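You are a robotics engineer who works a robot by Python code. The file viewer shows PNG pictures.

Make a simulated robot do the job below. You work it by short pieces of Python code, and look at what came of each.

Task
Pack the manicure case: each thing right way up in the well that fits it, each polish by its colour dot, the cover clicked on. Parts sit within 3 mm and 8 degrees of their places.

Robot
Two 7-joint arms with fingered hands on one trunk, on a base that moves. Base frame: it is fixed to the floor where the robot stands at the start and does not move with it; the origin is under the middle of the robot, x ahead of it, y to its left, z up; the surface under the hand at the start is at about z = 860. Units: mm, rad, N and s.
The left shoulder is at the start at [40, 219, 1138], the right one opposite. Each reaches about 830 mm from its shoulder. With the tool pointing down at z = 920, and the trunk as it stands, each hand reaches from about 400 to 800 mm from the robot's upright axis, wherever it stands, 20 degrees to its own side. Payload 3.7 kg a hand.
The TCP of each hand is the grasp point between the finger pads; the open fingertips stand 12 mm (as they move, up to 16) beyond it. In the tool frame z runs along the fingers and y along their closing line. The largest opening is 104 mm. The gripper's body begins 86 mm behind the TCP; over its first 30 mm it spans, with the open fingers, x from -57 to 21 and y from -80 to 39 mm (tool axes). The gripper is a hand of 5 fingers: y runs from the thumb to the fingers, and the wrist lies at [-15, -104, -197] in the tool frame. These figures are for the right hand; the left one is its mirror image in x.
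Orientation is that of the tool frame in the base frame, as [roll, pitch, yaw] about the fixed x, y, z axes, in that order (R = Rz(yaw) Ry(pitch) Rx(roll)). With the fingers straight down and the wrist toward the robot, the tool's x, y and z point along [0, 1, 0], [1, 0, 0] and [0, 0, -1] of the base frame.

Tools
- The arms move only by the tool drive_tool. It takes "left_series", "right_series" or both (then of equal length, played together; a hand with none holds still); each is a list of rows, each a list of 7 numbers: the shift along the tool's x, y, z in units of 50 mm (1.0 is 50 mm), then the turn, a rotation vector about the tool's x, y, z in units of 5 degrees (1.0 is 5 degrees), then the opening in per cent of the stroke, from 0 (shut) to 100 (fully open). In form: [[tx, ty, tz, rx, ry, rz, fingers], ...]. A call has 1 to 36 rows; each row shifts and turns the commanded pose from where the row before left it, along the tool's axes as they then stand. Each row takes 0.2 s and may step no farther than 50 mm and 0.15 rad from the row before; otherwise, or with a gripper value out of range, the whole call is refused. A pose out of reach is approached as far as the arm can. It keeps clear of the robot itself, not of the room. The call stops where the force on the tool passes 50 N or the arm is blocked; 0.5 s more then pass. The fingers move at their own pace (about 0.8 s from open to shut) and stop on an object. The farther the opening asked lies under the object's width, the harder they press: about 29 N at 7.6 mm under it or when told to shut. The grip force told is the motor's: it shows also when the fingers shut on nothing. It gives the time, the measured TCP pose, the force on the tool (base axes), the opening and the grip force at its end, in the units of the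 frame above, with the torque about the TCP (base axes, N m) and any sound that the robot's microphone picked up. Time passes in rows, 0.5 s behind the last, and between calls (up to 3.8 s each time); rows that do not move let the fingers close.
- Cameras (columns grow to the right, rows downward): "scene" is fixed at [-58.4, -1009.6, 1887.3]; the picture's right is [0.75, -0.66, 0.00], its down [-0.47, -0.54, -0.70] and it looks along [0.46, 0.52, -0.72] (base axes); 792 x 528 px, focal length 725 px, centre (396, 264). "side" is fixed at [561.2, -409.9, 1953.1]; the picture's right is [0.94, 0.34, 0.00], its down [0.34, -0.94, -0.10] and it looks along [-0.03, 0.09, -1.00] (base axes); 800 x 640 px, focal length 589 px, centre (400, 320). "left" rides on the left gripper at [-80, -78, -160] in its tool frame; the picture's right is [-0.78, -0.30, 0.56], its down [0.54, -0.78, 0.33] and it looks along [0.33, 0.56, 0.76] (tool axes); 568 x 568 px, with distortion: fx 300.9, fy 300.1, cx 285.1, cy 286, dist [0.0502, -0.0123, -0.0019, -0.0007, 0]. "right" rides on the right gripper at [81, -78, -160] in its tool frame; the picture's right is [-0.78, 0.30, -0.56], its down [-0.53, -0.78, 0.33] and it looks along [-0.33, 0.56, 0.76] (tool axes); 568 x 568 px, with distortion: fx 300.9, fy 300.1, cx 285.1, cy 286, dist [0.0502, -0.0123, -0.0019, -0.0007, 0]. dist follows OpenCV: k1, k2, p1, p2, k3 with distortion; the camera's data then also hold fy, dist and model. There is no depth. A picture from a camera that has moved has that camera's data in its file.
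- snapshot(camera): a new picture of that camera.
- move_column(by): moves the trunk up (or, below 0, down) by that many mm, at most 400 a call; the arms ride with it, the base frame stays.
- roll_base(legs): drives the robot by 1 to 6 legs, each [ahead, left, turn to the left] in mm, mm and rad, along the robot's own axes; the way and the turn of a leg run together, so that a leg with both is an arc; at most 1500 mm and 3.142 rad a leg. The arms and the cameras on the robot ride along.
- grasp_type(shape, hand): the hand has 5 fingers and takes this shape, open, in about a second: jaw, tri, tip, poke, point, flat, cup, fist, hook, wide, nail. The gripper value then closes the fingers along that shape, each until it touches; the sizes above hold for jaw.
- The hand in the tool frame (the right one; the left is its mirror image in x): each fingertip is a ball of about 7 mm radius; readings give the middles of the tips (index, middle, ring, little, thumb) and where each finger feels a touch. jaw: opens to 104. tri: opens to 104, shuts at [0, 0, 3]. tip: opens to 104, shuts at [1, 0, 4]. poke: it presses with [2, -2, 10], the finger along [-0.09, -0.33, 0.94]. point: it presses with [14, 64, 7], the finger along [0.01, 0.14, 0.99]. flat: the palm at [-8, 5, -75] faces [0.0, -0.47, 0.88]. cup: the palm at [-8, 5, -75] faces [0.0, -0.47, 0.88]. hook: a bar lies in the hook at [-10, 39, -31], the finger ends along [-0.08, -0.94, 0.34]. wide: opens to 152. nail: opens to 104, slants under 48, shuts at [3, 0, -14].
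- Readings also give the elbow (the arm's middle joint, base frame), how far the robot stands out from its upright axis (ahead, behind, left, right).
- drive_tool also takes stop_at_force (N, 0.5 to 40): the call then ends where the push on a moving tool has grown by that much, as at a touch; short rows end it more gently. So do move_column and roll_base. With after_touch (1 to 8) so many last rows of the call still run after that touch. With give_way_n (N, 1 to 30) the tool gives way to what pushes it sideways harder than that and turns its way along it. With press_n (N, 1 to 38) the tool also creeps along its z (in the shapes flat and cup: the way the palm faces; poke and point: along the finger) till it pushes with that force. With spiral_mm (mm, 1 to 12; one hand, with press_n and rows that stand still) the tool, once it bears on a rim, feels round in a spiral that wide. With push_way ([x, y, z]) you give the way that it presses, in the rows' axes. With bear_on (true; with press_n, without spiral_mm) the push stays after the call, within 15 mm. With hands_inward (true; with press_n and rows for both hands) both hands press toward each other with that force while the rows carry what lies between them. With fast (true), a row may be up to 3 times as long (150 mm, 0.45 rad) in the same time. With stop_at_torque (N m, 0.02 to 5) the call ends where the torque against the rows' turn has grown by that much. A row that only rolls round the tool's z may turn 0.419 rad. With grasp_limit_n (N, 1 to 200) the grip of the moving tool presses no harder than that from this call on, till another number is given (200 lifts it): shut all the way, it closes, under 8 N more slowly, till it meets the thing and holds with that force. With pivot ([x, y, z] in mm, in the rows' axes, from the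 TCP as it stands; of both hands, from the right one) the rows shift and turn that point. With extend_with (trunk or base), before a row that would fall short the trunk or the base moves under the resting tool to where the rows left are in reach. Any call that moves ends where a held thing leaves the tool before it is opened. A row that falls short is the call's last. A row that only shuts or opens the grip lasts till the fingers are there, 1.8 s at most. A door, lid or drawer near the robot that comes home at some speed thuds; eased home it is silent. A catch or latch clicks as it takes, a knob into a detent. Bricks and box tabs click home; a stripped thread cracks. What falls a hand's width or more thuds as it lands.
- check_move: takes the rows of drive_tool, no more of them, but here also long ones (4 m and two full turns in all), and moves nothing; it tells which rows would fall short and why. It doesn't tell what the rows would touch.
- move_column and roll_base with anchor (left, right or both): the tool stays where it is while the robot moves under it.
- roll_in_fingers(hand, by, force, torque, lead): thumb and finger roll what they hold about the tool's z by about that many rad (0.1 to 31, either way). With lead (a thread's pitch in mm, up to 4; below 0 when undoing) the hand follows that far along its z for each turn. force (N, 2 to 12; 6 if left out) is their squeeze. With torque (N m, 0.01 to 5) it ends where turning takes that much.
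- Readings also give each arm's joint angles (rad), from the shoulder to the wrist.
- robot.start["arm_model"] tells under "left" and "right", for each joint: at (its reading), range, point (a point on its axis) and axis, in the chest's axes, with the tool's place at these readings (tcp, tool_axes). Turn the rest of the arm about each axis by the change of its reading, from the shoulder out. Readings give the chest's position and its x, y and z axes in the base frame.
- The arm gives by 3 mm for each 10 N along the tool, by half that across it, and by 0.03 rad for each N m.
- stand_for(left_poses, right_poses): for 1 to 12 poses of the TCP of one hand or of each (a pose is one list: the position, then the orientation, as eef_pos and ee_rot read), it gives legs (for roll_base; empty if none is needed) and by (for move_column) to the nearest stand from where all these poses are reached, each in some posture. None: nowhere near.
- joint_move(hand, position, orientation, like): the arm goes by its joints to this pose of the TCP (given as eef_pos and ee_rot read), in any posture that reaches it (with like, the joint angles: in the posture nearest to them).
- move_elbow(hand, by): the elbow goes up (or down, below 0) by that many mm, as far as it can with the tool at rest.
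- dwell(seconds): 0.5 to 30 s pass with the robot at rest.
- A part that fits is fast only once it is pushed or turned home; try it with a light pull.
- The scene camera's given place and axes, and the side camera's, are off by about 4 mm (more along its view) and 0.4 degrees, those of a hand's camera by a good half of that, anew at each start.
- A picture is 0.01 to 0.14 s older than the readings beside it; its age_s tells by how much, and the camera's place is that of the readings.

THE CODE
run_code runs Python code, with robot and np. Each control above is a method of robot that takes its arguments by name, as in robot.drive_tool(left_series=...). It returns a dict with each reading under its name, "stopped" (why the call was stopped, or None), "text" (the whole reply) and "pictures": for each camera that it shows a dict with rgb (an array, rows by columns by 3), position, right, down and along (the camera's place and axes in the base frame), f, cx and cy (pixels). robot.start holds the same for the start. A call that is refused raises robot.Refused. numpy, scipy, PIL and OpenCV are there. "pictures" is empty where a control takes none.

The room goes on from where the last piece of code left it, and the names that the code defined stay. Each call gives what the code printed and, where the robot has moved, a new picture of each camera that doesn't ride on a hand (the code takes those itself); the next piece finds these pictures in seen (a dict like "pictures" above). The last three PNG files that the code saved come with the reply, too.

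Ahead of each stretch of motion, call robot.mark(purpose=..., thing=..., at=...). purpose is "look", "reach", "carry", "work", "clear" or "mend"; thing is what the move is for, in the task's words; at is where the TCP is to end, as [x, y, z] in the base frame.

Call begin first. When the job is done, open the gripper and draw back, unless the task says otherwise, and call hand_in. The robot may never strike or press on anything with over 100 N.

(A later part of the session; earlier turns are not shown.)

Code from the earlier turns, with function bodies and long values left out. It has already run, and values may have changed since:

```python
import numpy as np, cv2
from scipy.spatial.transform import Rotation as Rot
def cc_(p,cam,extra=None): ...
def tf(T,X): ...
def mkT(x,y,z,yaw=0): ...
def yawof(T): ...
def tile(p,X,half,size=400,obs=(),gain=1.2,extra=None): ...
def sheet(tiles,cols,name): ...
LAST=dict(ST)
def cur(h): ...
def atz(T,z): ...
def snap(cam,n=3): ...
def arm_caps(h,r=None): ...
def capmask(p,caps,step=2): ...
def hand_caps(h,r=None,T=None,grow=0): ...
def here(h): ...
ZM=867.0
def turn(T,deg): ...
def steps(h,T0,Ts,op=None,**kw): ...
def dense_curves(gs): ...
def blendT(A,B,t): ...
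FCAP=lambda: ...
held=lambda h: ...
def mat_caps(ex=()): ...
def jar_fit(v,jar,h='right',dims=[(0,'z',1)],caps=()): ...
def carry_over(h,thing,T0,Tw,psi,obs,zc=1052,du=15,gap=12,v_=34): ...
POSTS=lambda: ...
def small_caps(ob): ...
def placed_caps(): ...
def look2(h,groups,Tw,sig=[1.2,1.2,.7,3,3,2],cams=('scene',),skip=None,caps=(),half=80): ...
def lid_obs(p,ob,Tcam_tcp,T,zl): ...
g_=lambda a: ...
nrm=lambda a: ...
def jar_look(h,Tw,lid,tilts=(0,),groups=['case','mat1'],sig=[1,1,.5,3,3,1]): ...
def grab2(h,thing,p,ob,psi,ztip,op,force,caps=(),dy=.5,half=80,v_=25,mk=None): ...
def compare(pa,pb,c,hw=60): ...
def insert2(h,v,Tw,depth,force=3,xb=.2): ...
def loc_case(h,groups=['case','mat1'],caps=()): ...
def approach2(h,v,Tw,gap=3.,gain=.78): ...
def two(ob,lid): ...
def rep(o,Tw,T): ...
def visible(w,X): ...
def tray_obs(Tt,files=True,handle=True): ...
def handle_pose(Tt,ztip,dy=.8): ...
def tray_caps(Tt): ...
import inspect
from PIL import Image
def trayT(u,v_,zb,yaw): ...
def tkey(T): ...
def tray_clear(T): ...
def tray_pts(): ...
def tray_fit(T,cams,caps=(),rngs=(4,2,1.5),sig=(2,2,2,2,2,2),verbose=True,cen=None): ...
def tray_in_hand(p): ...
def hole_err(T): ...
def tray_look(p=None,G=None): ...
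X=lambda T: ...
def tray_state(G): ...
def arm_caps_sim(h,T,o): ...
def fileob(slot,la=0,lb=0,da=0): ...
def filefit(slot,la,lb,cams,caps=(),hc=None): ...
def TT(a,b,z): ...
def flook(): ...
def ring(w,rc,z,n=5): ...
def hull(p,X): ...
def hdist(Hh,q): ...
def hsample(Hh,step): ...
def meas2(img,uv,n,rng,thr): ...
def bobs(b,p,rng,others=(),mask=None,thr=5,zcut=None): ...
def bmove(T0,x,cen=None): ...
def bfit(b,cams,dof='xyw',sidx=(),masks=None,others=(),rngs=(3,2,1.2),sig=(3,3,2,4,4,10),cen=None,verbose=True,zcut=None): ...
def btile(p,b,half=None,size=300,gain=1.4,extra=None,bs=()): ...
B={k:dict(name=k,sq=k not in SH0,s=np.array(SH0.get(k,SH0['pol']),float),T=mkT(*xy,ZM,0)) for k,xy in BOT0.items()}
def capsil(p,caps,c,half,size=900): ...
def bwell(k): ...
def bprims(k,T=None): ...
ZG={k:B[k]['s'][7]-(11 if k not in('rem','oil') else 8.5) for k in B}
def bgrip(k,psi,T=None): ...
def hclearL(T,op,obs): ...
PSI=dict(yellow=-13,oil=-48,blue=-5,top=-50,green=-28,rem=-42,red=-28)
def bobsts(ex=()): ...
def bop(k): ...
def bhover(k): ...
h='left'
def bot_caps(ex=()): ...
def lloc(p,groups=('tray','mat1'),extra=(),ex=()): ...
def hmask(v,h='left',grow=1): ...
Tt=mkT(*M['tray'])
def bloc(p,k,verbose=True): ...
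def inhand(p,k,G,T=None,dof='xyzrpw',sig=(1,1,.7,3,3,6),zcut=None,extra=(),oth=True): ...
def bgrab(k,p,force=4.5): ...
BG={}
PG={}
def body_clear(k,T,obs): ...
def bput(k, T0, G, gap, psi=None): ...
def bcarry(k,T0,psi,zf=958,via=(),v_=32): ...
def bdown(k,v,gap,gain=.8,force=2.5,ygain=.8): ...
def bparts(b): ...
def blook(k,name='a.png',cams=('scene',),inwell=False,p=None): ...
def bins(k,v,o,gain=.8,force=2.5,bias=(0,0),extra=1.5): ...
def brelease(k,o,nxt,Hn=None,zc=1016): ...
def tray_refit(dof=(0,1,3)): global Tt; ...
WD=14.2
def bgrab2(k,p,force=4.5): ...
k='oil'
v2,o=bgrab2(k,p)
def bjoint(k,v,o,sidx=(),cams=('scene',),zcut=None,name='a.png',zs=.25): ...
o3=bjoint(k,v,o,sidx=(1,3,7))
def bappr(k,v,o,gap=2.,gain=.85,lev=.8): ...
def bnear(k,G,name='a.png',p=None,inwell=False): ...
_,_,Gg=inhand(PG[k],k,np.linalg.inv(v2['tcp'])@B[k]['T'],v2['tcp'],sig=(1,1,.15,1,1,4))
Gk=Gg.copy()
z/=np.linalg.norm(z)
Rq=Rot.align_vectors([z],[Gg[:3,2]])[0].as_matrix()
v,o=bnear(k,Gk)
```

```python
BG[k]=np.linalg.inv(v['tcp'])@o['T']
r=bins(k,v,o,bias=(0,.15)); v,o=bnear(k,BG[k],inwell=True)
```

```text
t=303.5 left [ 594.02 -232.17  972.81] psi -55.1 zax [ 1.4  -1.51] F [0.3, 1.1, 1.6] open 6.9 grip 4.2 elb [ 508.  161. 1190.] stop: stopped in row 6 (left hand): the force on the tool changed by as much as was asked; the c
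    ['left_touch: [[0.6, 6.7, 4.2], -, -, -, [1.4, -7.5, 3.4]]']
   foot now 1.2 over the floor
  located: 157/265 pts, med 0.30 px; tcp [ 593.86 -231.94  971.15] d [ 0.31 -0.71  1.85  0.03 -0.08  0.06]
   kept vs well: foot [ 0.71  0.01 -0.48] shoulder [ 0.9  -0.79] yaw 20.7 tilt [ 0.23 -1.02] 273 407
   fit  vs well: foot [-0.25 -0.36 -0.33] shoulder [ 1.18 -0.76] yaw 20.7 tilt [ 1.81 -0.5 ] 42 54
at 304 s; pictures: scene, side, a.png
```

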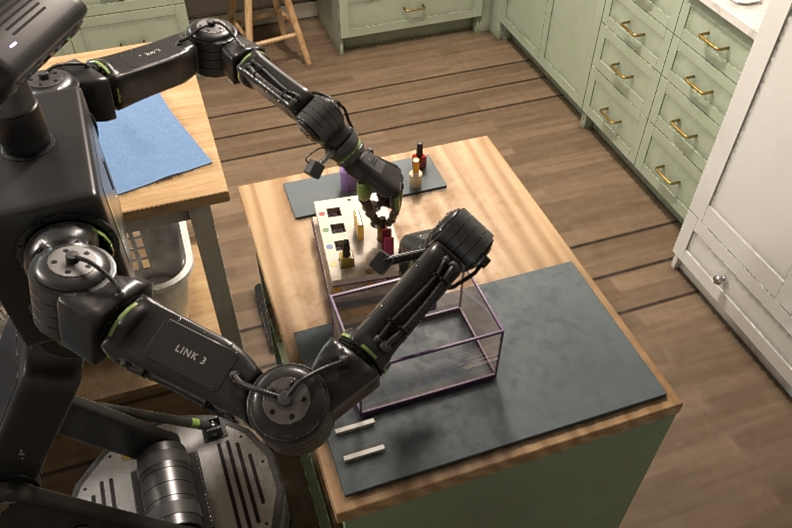

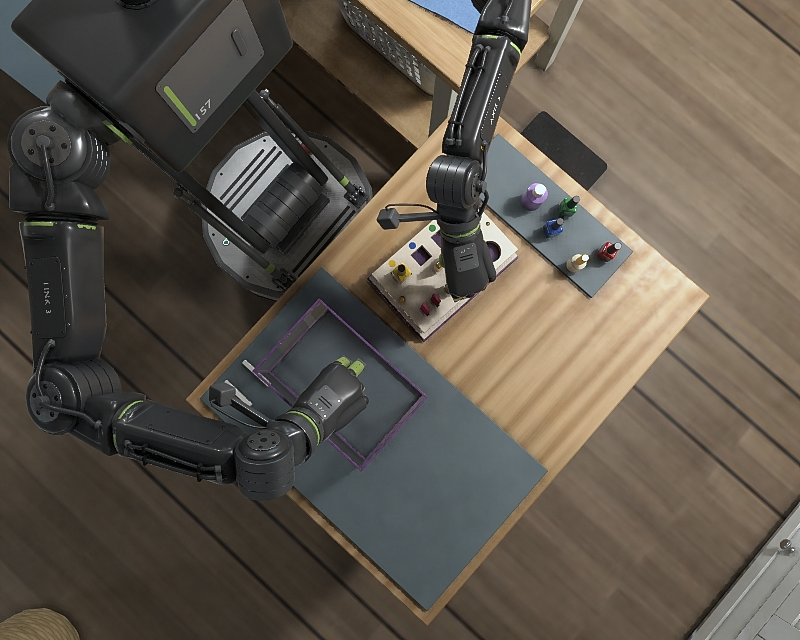

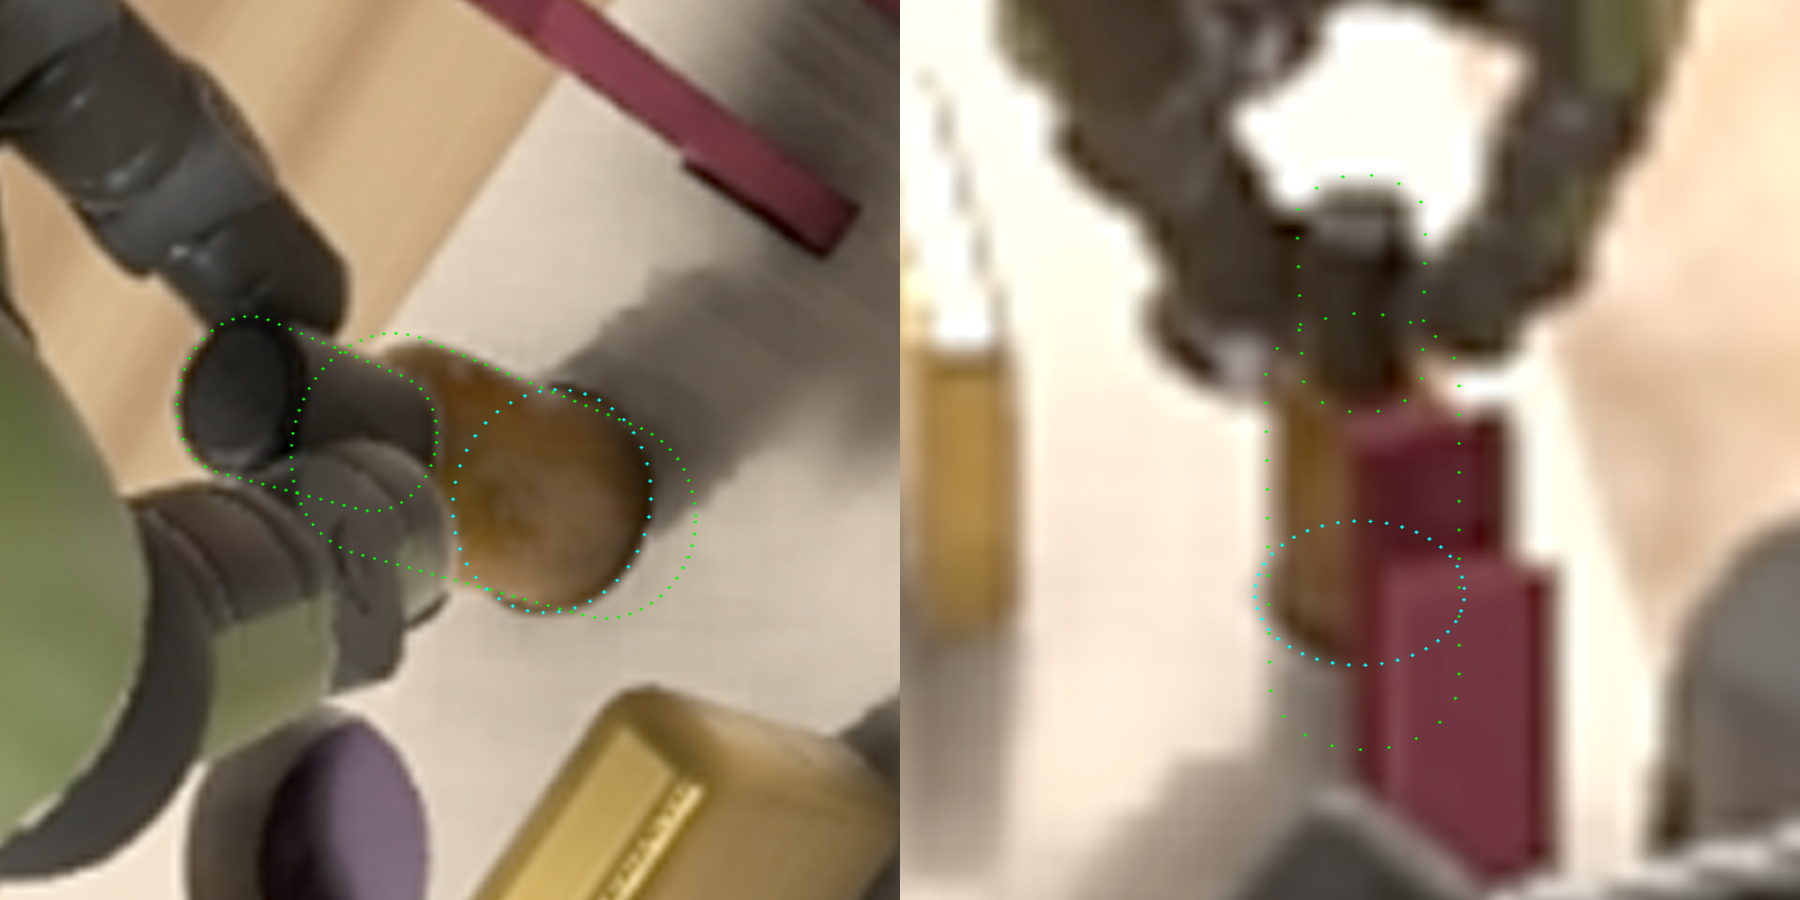

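```python
o=dict(o,T=bwell('oil')); PSI['blue']=-4
r=brelease('oil',o,'blue')
p=snap(h,5); S4=cc_(snap('side',12),'side'); C4=cc_(snap('scene',12),'scene'); tray_refit()
Image.fromarray(p['rgb']).resize((1136,1136),Image.LANCZOS).save('c.png'); Image.fromarray(tile(S4,Tt[:3,3],85,1000)).save('b.png')
```

```text
12 rows; clear [5.2, 5.2, 18.8, 32.7, 46.7, 57.7, 75.3, 78.0, 75.4, 57.0, 42.3, 21.8, 15.2]
  arm: forearm 248 upper 463 end 351 485 elbow z [1193, 1206, 1212, 1215, 1216, 1216, 1215, 1213, 1211, 1206, 1196, 1193] err 0.0 margin 0.77
t=304.8 left [ 592.96 -231.34  969.75] psi -55.1 zax [ 1.4  -1.51] F [0.2, 0.0, 0.5] open 23.8 grip 0.0 elb [ 509.  162. 1188.] stop: None
t=307.7 left [735.96 -56.64 957.45] psi -4.1 zax [-0.03  0.12] F [-1.0, 0.9, -0.6] open 24.0 grip 0.1 elb [ 496.  227. 1191.] stop: None
   err [ 0.31 -1.66 -2.75]
tray [ 567.82 -190.52  924.05   61.58] 843 med 0.16
at 308 s; pictures: scene, side, c.png, b.png
```

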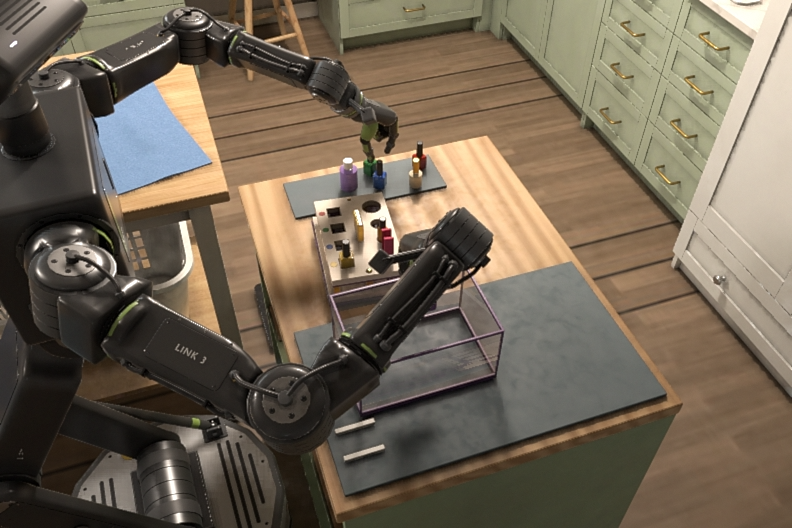

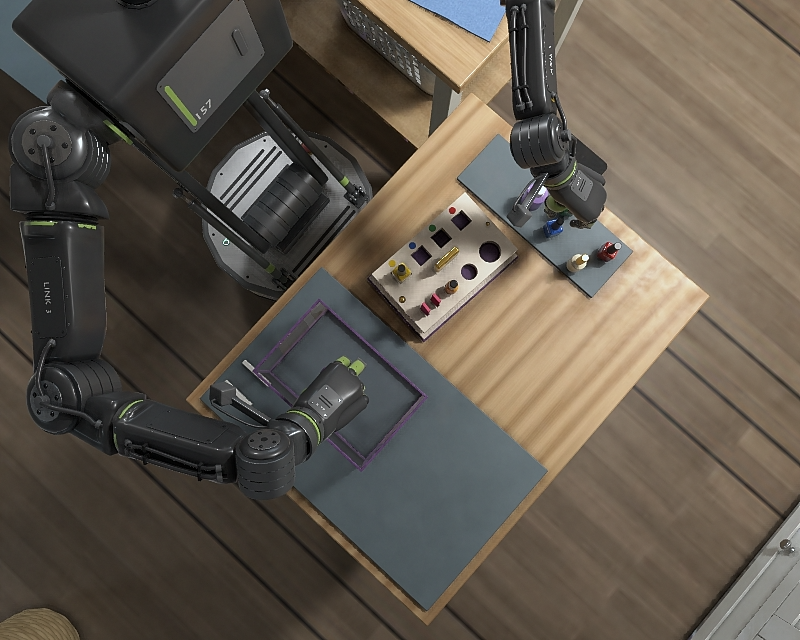

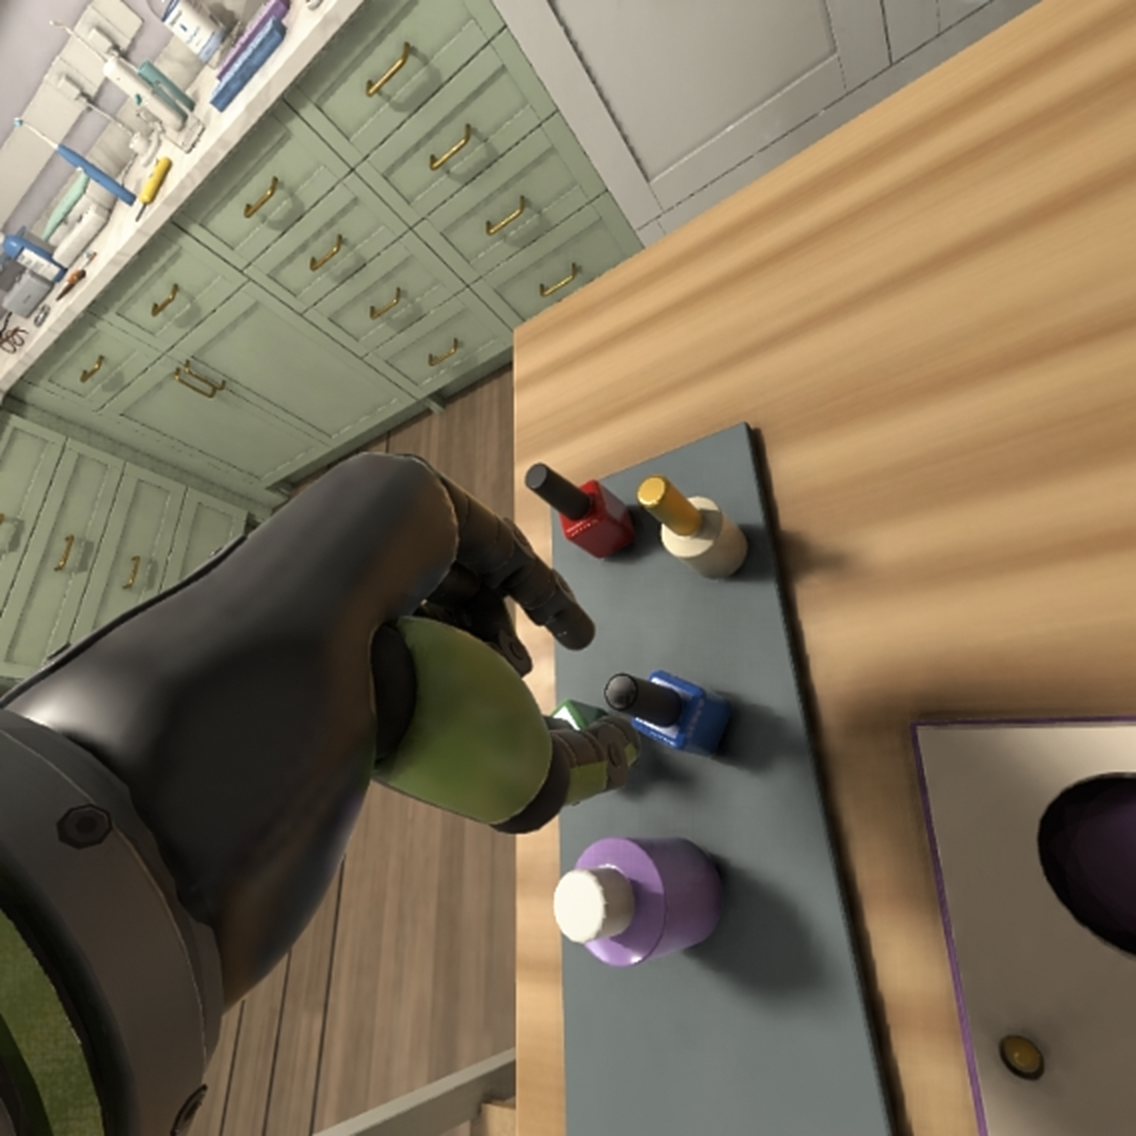

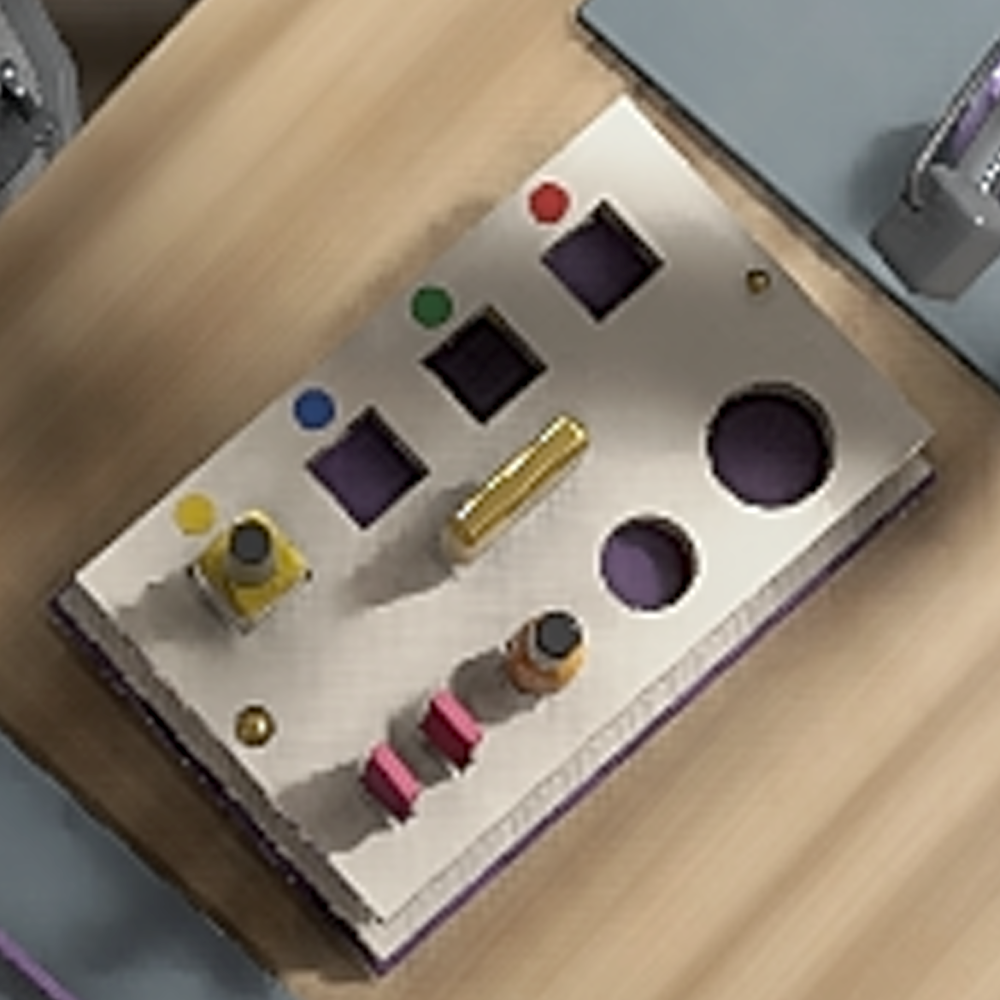

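```python
k='blue'; vq=bloc(p,k); mq=hmask(vq)
for k_ in ('blue','red'):
    o_=bfit(B[k_],[vq['pc']],'xyw',(),[mq],[B[j] for j in B if j!=k_],(3,2,1.2))
v2,o=bgrab2(k,p); Image.fromarray(btile(v2['pc'],o,70,900)).save('b.png')
tc=LAST['left_touch']; print(tc)
if tc[0] is not None and tc[4] is not None and abs(tf(BG[k],[0,0,ZG[k]])[0])<1.6:
    r=bcarry(k,v2['tcp'],-68,via=[(.68,tf(Tt,[52,28,0])[:2])])
    if r and not r['stopped']: v,o=blook(k)
```

```text
tcp by blue [736.48 -55.05 958.18] off [-0.12  1.65  0.18] 82 123
  blue [735.61 -55.   867.  ] yaw 34.9 tilt [0. 0.] 85/126 med 0.26 sd [0.1  0.1  0.91]
  red [845.55 -62.1  867.  ] yaw -11.5 tilt [0. 0.] 108/118 med 0.13 sd [0.16 0.09 1.56]
  tcp by blue [736.49 -55.05 958.16] off [-0.11  1.65  0.16] 82 123
  tcp by blue [736.64 -53.16 931.45] off [ 0.94  1.54 -0.35] 109 135
  to go [-0.69 -1.85 -1.75] in tool [-1.89 -0.56  1.75] touch None
t=310.6 left [735.74 -54.26 930.75] psi -4.1 zax [0.1  0.11] F [-0.3, 0.0, -0.3] open 5.9 grip 4.8 elb [ 493.  224. 1180.] stop: None
    ['left_mean force: [0.32, -0.22, 0.39]', 'left_touch: [[-0.3, 6.1, 4.7], -, -, -, [-0.4, -7.1, 3.7]]']
[-0.8, 11.1, 5.2] [-0.2, -13.5, 3.0]
  in hand: foot [-1.49 -1.69 62.76] cap [-1.19 -1.54  3.56] tilt [0.29 0.14] yaw 32.3 world tilt [0.07 0.13] 78 104
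  in hand: foot [-1.38 -1.54 63.15] cap [-0.99 -1.27  3.95] tilt [0.38 0.27] yaw 32.6 world tilt [0.21 0.21] 74 106
[[-0.3, 6.1, 4.7], None, None, None, [-0.4, -7.1, 3.7]]
  arm: forearm 276 upper 480 end 276 480 elbow z [1179, 1187, 1200, 1212, 1215, 1216, 1216, 1215, 1215, 1215, 1215, 1215, 1215, 1214, 1213, 1206, 1203] err 0.0 margin 0.50
17 rows (12.3, 'handle') (20.8, 'green.cap') psi -65.1
t=314.5 left [ 525.04 -195.96  998.65] psi -65.1 zax [-0.33 -0.25] F [-0.1, -1.0, -0.8] open 4.8 grip 3.9 elb [ 500.  199. 1205.] stop: None
    ['left_touch: [[-2.4, 6.3, 5.2], -, -, -, [-0.3, -6.5, 3.7]]']
   err [-1.47 -0.47  0.45]
  located: 187/298 pts, med 0.22 px; tcp [ 522.81 -197.47 1000.57] d [-0.07 -0.83  2.69  0.14 -0.02 -0.06]
  in hand: foot [-2.22 -3.33 63.13] cap [-2.41 -1.39  3.97] tilt [-0.18  1.88] yaw -24.8 world tilt [ 0.86 -1.56] 65 90
  vs well: foot [-3.45  4.36 27.59] shoulder [-4.04  3.45] yaw 3.7 tilt [-0.96 -1.5 ]
at 314 s; pictures: scene, side, b.png, a.png
```

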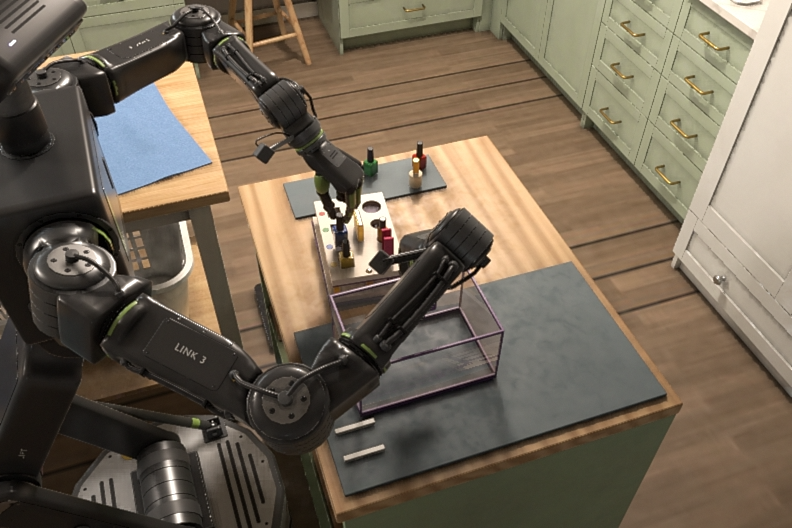

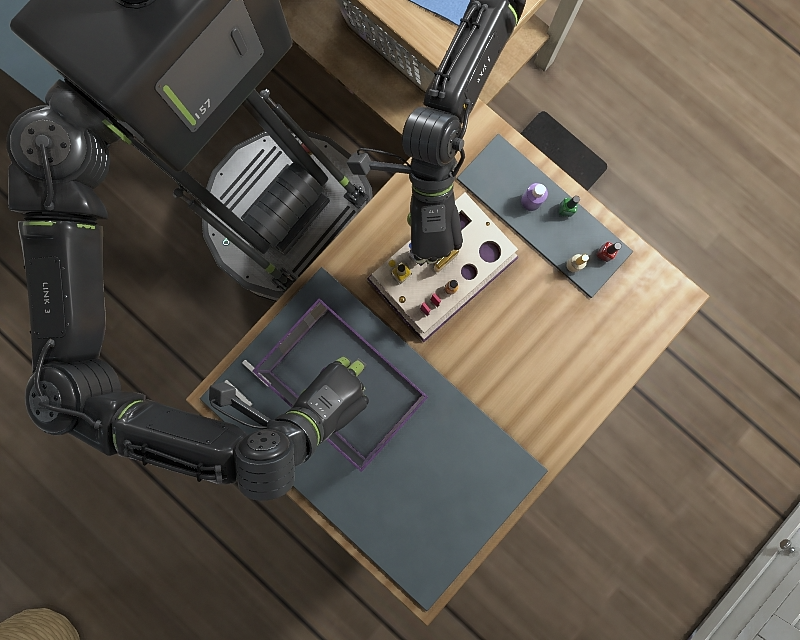

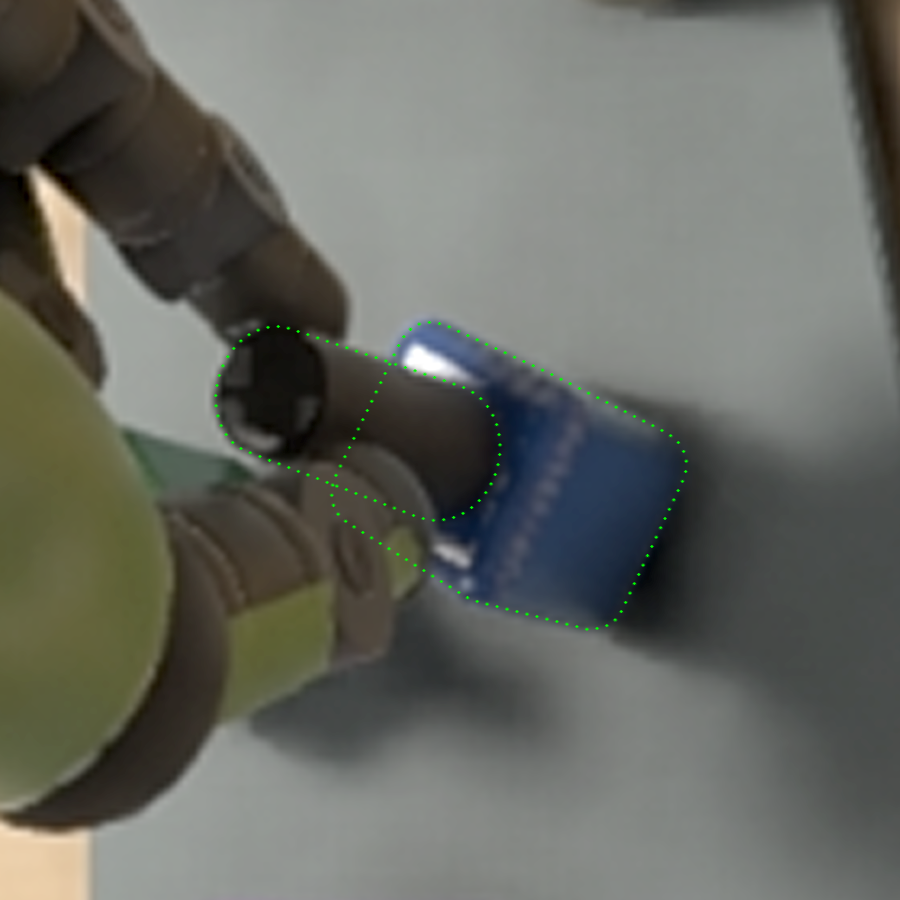

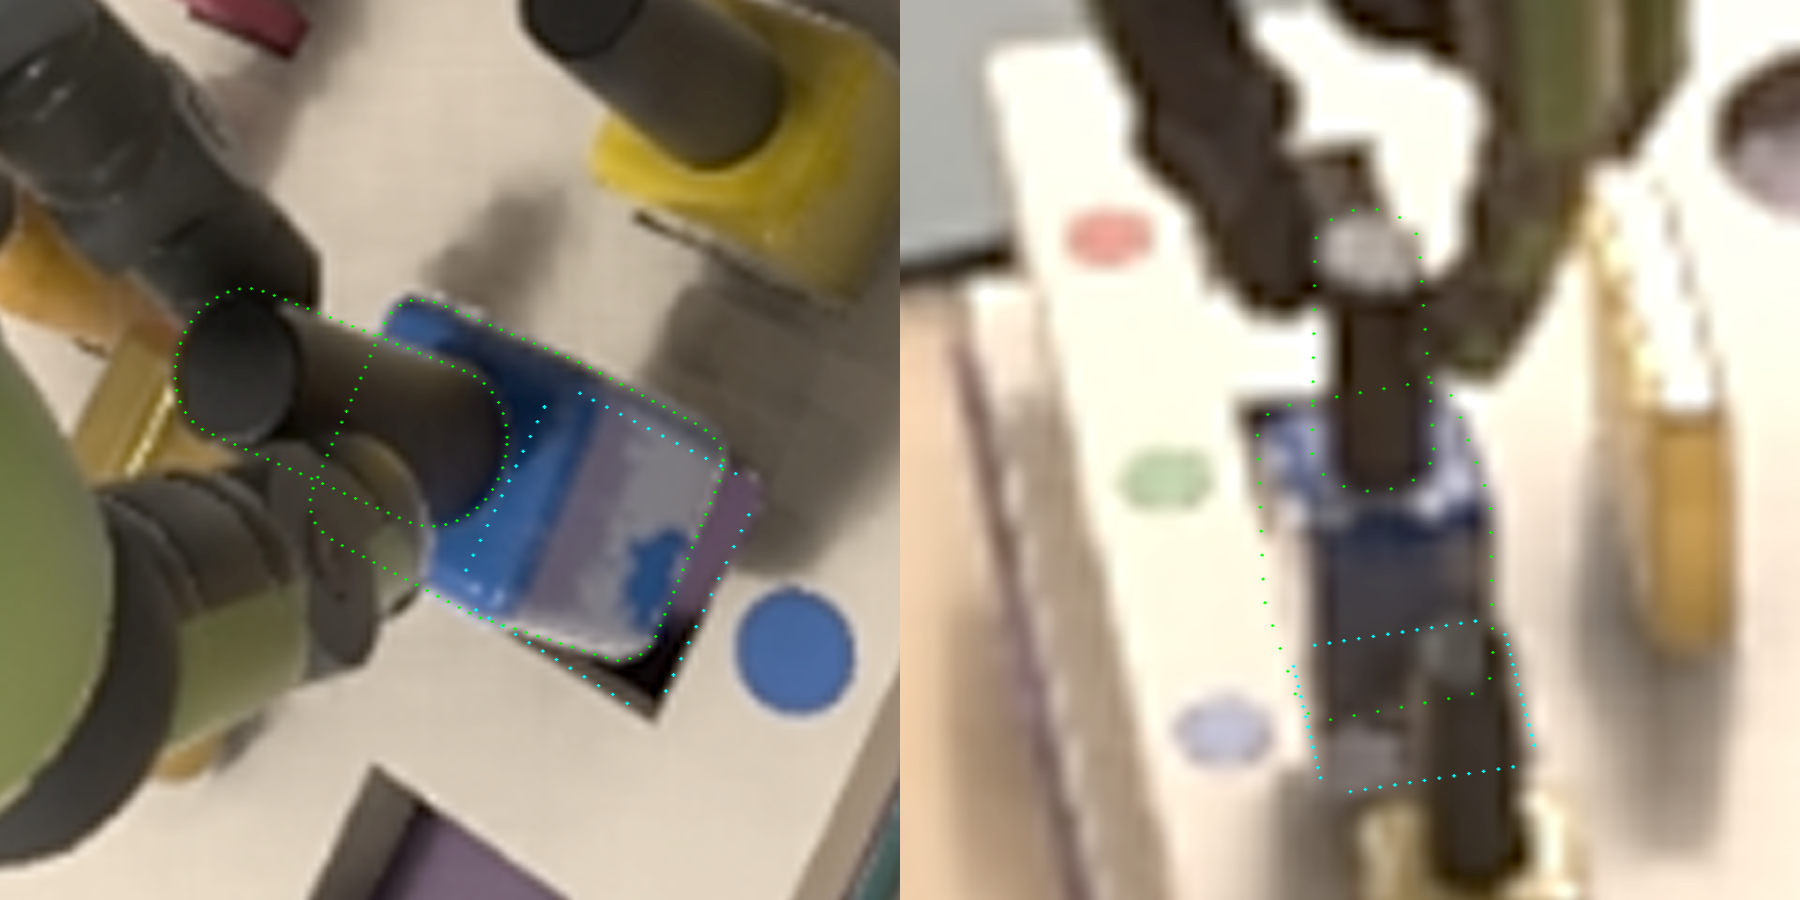

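```python
def bnear2(k,G,name='a.png',p=None,pic=True):
    p=p or snap(h,4); Tb=here(h)@G; s=B[k]['s']
    v=lloc(p,['tray'],[(tf(Tb,[0,0,8]),tf(Tb,[0,0,s[3]-7]),s[2]*(.8 if B[k]['sq'] else .66)),(tf(Tb,[0,0,s[3]]),tf(Tb,[0,0,s[7]]),s[5]*.7)],[k])
    o0=dict(B[k],T=v['tcp']@G); m_=capmask(v['pc'],hand_caps(h,T=v['tcp'],grow=.5)+tray_caps(Tt)[:2],4); oth=[B[j] for j in B if j!=k]
    o=bfit(o0,[v['pc']],'xyzrpw',(),[m_],oth,(3,2),sig=(1.5,.7,.1,.7,.7,3),cen=v['tcp'][:3,3],zcut=12,verbose=False)
    o=bfit(o,[v['pc']],'xyzrpw',(),[m_],oth,(1.5,1.1,1.1),sig=(.5,.5,.1,1,1,2),cen=v['tcp'][:3,3],verbose=False)
    for nm,o_ in (('kept',o0),('fit ',o)):
        D=np.linalg.inv(bwell(k))@o_['T']; print('  ',nm,'vs well: foot',D[:3,3],'shoulder',tf(D,[0,0,s[3]])[:2],'yaw %.1f'%((yawof(D)+45)%90-45),'tilt',np.degrees(D[:2,2]),o_.get('score'),o_.get('n'))
    BG[k]=np.linalg.inv(v['tcp'])@o['T']; print('   cap in hand',tf(BG[k],[0,0,ZG[k]]))
    Xw=dense_curves(['tray'])['tray.'+k][0]; im=btile(v['pc'],o,60,900,extra=Xw)
    if pic: Image.fromarray(im).save(name)
    return v,o,D
def bfinish(k,v,o):
    r=bappr(k,v,o); v,o,D=bnear2(k,BG[k],'b.png')
    if r['stopped'] or np.hypot(*D[:2,3])>2.2: print('PAUSED'); return v,o
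    r=bins(k,v,o); v,o=bnear(k,BG[k],inwell=True); return v,o
v,o=bfinish(k,v,o)
```

```text
t=315.3 left [ 528.21 -194.77  987.57] psi -68.2 zax [ 0.24 -1.36] F [-0.1, 0.5, 0.0] open 4.9 grip 4.7 elb [ 499.  207. 1197.] stop: None
    ['left_touch: [[-1.8, 6.2, 5.6], -, -, -, [-0.7, -6.8, 3.6]]']
  located: 186/295 pts, med 0.23 px; tcp [ 528.23 -194.92  988.63] d [ 0.35 -0.47  1.66  0.05  0.06  0.08]
   kept vs well: foot [ 0.86 -0.33 15.59] shoulder [ 0.63 -0.59] yaw 0.5 tilt [-0.38 -0.42] 289 536
   fit  vs well: foot [ 0.26 -0.32 15.6 ] shoulder [ 0.8  -0.55] yaw 1.4 tilt [ 0.89 -0.37] 59 84
   cap in hand [-1.9  -1.88  3.95]
t=317.2 left [ 528.03 -195.12  974.83] psi -69.1 zax [ 0.14 -1.33] F [-0.9, 0.8, 1.2] open 4.9 grip 4.7 elb [ 497.  204. 1193.] stop: stopped in row 6 (left hand): the force on the tool changed by as much as was asked; the c
    ['left_touch: [[-2.4, 6.4, 5.1], -, -, -, [-0.7, -6.5, 4.2]]']
   foot now 1.8 over the floor
  located: 173/280 pts, med 0.21 px; tcp [ 527.79 -195.64  973.96] d [ 0.49  0.43  1.84  0.1   0.01 -0.06]
   kept vs well: foot [-0.56 -0.14  0.92] shoulder [-0.   -0.44] yaw 0.3 tilt [ 0.92 -0.49] 289 536
   fit  vs well: foot [-1.24  0.17  0.88] shoulder [-0.05 -0.12] yaw 1.6 tilt [ 1.95 -0.47] 43 62
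at 317 s; pictures: scene, side, b.png, a.png
```

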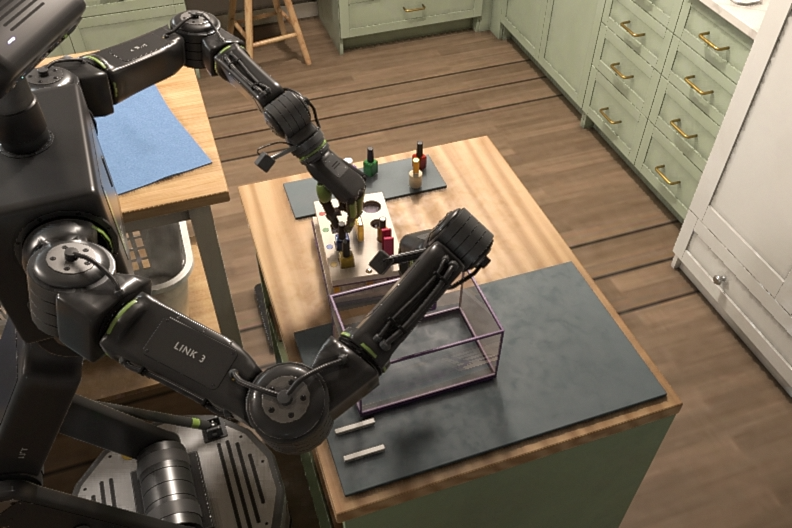

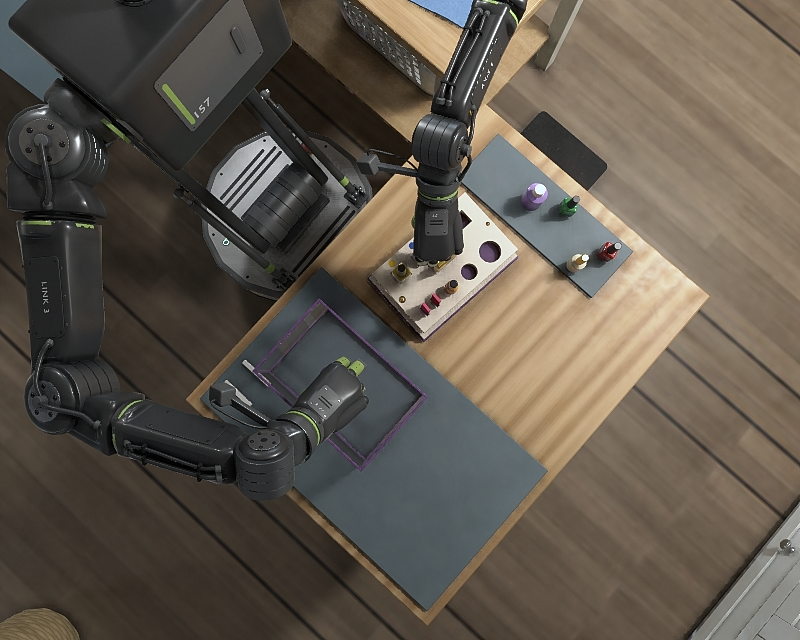

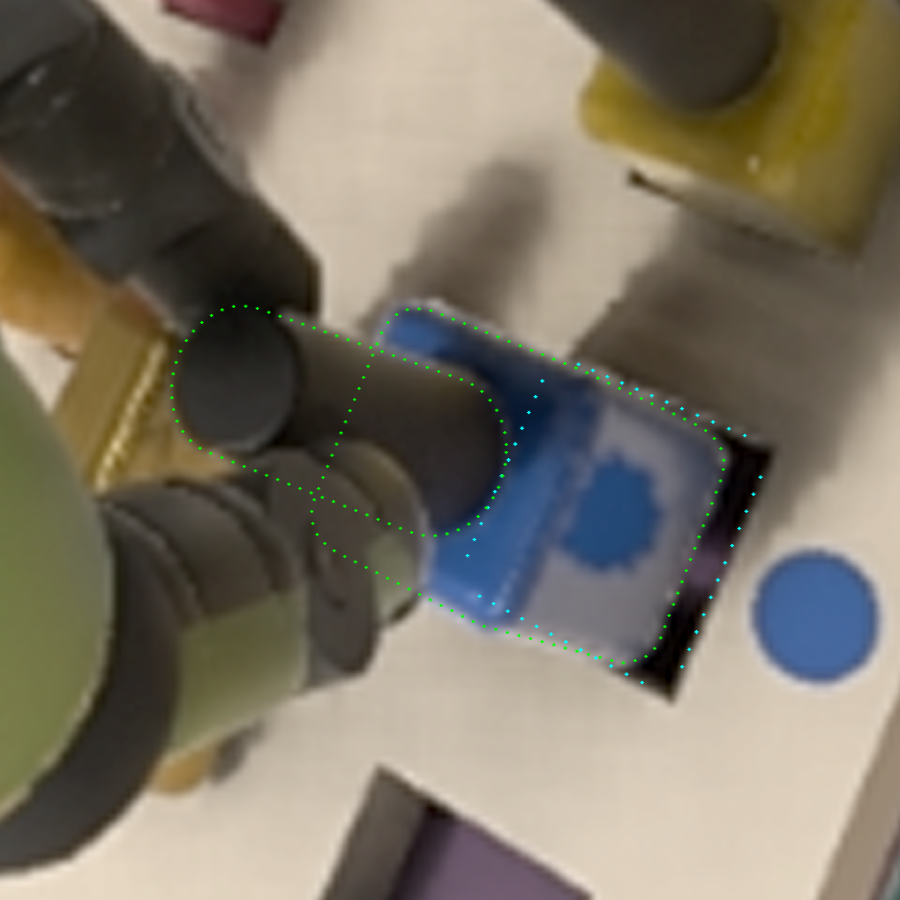

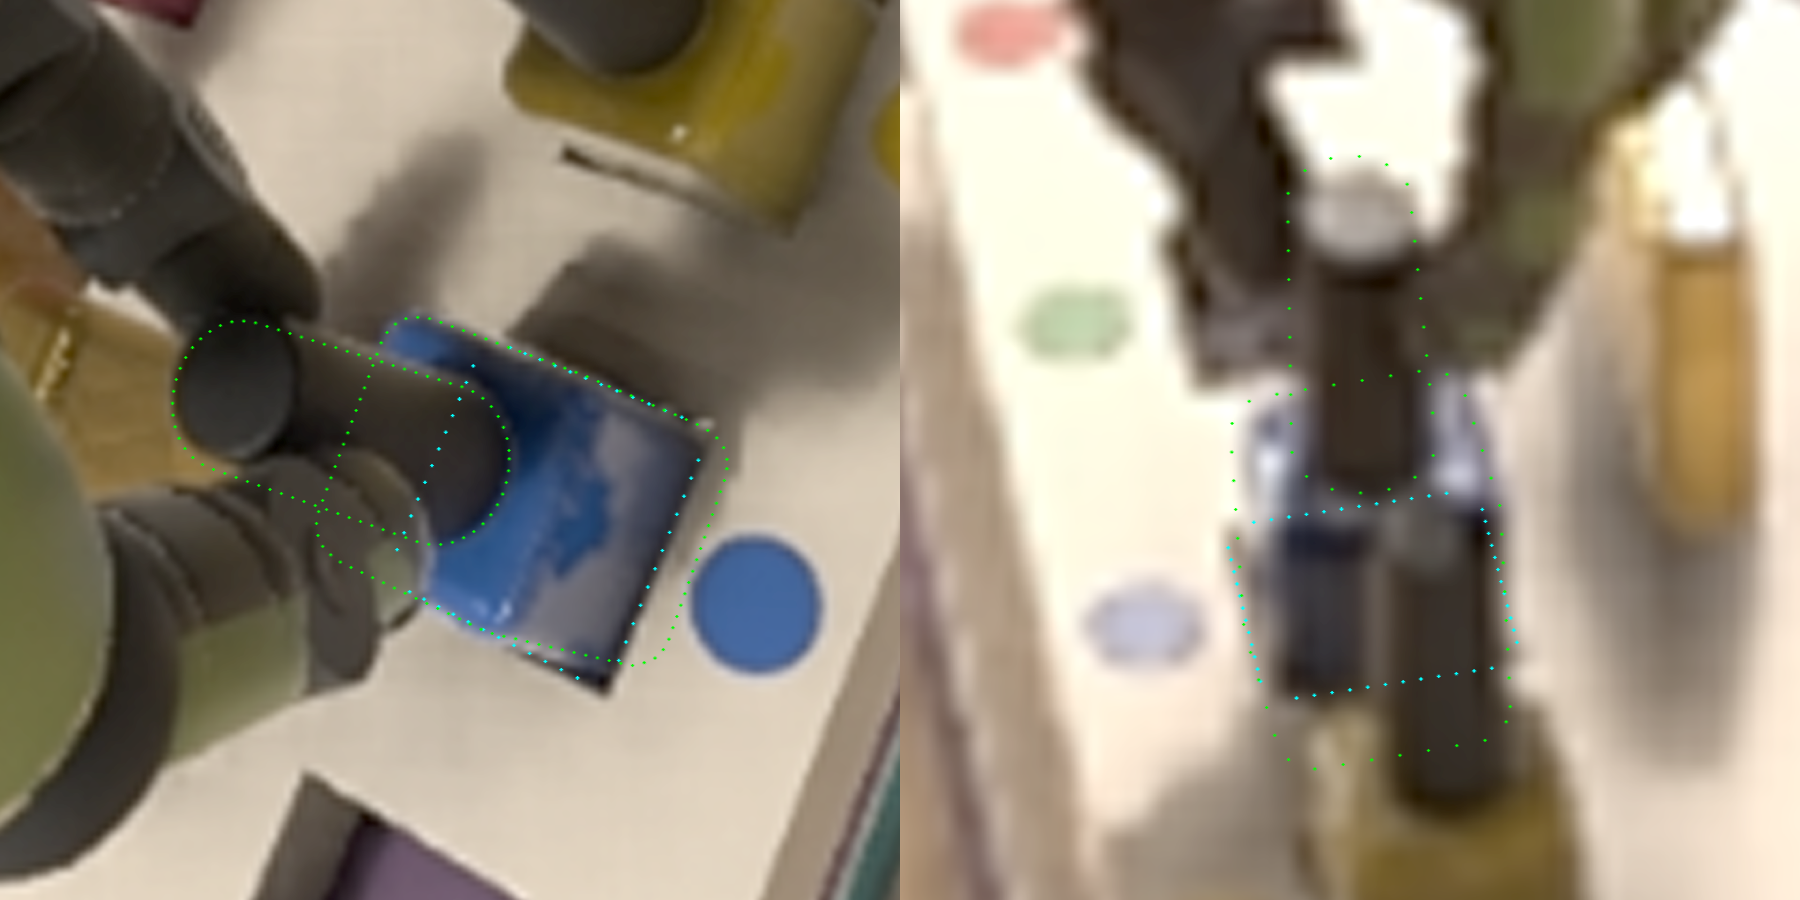

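```python
B['red']['T']=mkT(845.3,-62.4,ZM,-10.5)
def nextbottle(k,nxt):
    global p,S4,C4
    r=brelease(k,dict(B[k],T=bwell(k)),nxt)
    if r is None: return None
    p=snap(h,5); S4=cc_(snap('side',12),'side'); C4=cc_(snap('scene',12),'scene'); tray_refit()
    sheet([cv2.resize(p['rgb'],(900,900),interpolation=cv2.INTER_LANCZOS4),tile(S4,Tt[:3,3],85,900)],2,'c.png'); return r
r=nextbottle('blue','top')
```

```text
11 rows; clear [2.1, 2.1, 16.7, 39.8, 45.2, 66.6, 80.0, 77.9, 66.6, 42.9, 22.7, 16.5]
  arm: forearm 273 upper 464 end 406 464 elbow z [1194, 1207, 1213, 1213, 1213, 1211, 1207, 1203, 1194, 1183, 1180] err 0.0 margin 0.57
NOT MOVED every row is in reach
left fingertips at the last pose, as now bent (base frame): [[806.0, -113.0, 955.0], [804.0, -97.0, 1016.0], [815.0, -83.0, 1023.0], [823.0, -76.0, 1029.0], [791.0, -94.0, 956.0] [(2.1, 'blue.cap'), (2.1, 'blue.cap'), (16.7, 'blue.cap'), (39.8, 'oil.cap'), (45.2, 'handle'), (66.6, 'handle'), (80.0, 'tray'), (77.9, 'tray'), (66.6, 'top.cap'), (42.9, 'top.cap'), (22.7, 'top.cap'), (16.5, 'top.cap')]
at 317 s; pictures: scene, side
```

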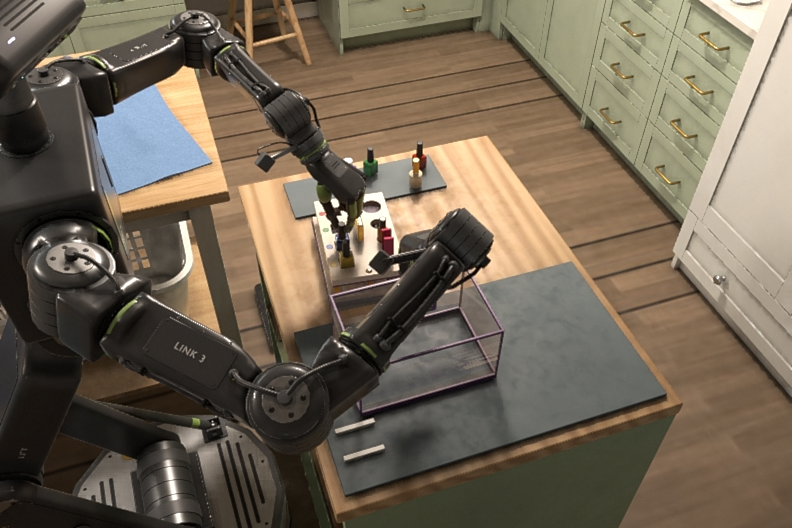

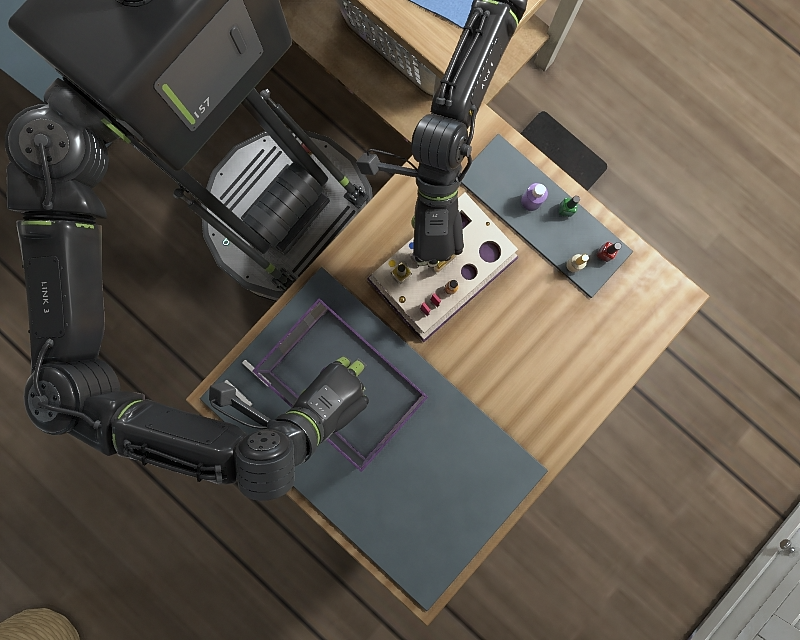

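```python
src=inspect.getsource(brelease).replace("B[k]['s'][6]+12","B[k]['s'][6]+14.4").replace("min(c[0] for c in cl)<3","min(c[0] for c in cl)<2.2"); exec(src)
r=nextbottle('blue','top')
```

```text
11 rows; clear [3.6, 3.6, 17.3, 38.9, 45.6, 66.8, 80.0, 77.9, 66.5, 42.7, 22.5, 16.2]
  arm: forearm 273 upper 464 end 406 464 elbow z [1194, 1207, 1213, 1213, 1213, 1211, 1207, 1203, 1194, 1183, 1180] err 0.0 margin 0.57
t=318.5 left [ 527.69 -195.84  974.86] psi -69.1 zax [ 0.25 -1.29] F [-0.3, -0.4, 0.0] open 29.8 grip 0.0 elb [ 502.  207. 1191.] stop: None
t=321.7 left [ 798.89 -103.24  964.36] psi -50.2 zax [ 0.23 -0.  ] F [-1.1, 0.6, -0.6] open 29.5 grip 0.1 elb [ 505.  162. 1181.] stop: None
   err [ 1.26 -0.89  5.06]
tray [ 567.75 -190.51  924.05   61.54] 747 med 0.17
at 322 s; pictures: scene, side, c.png
```

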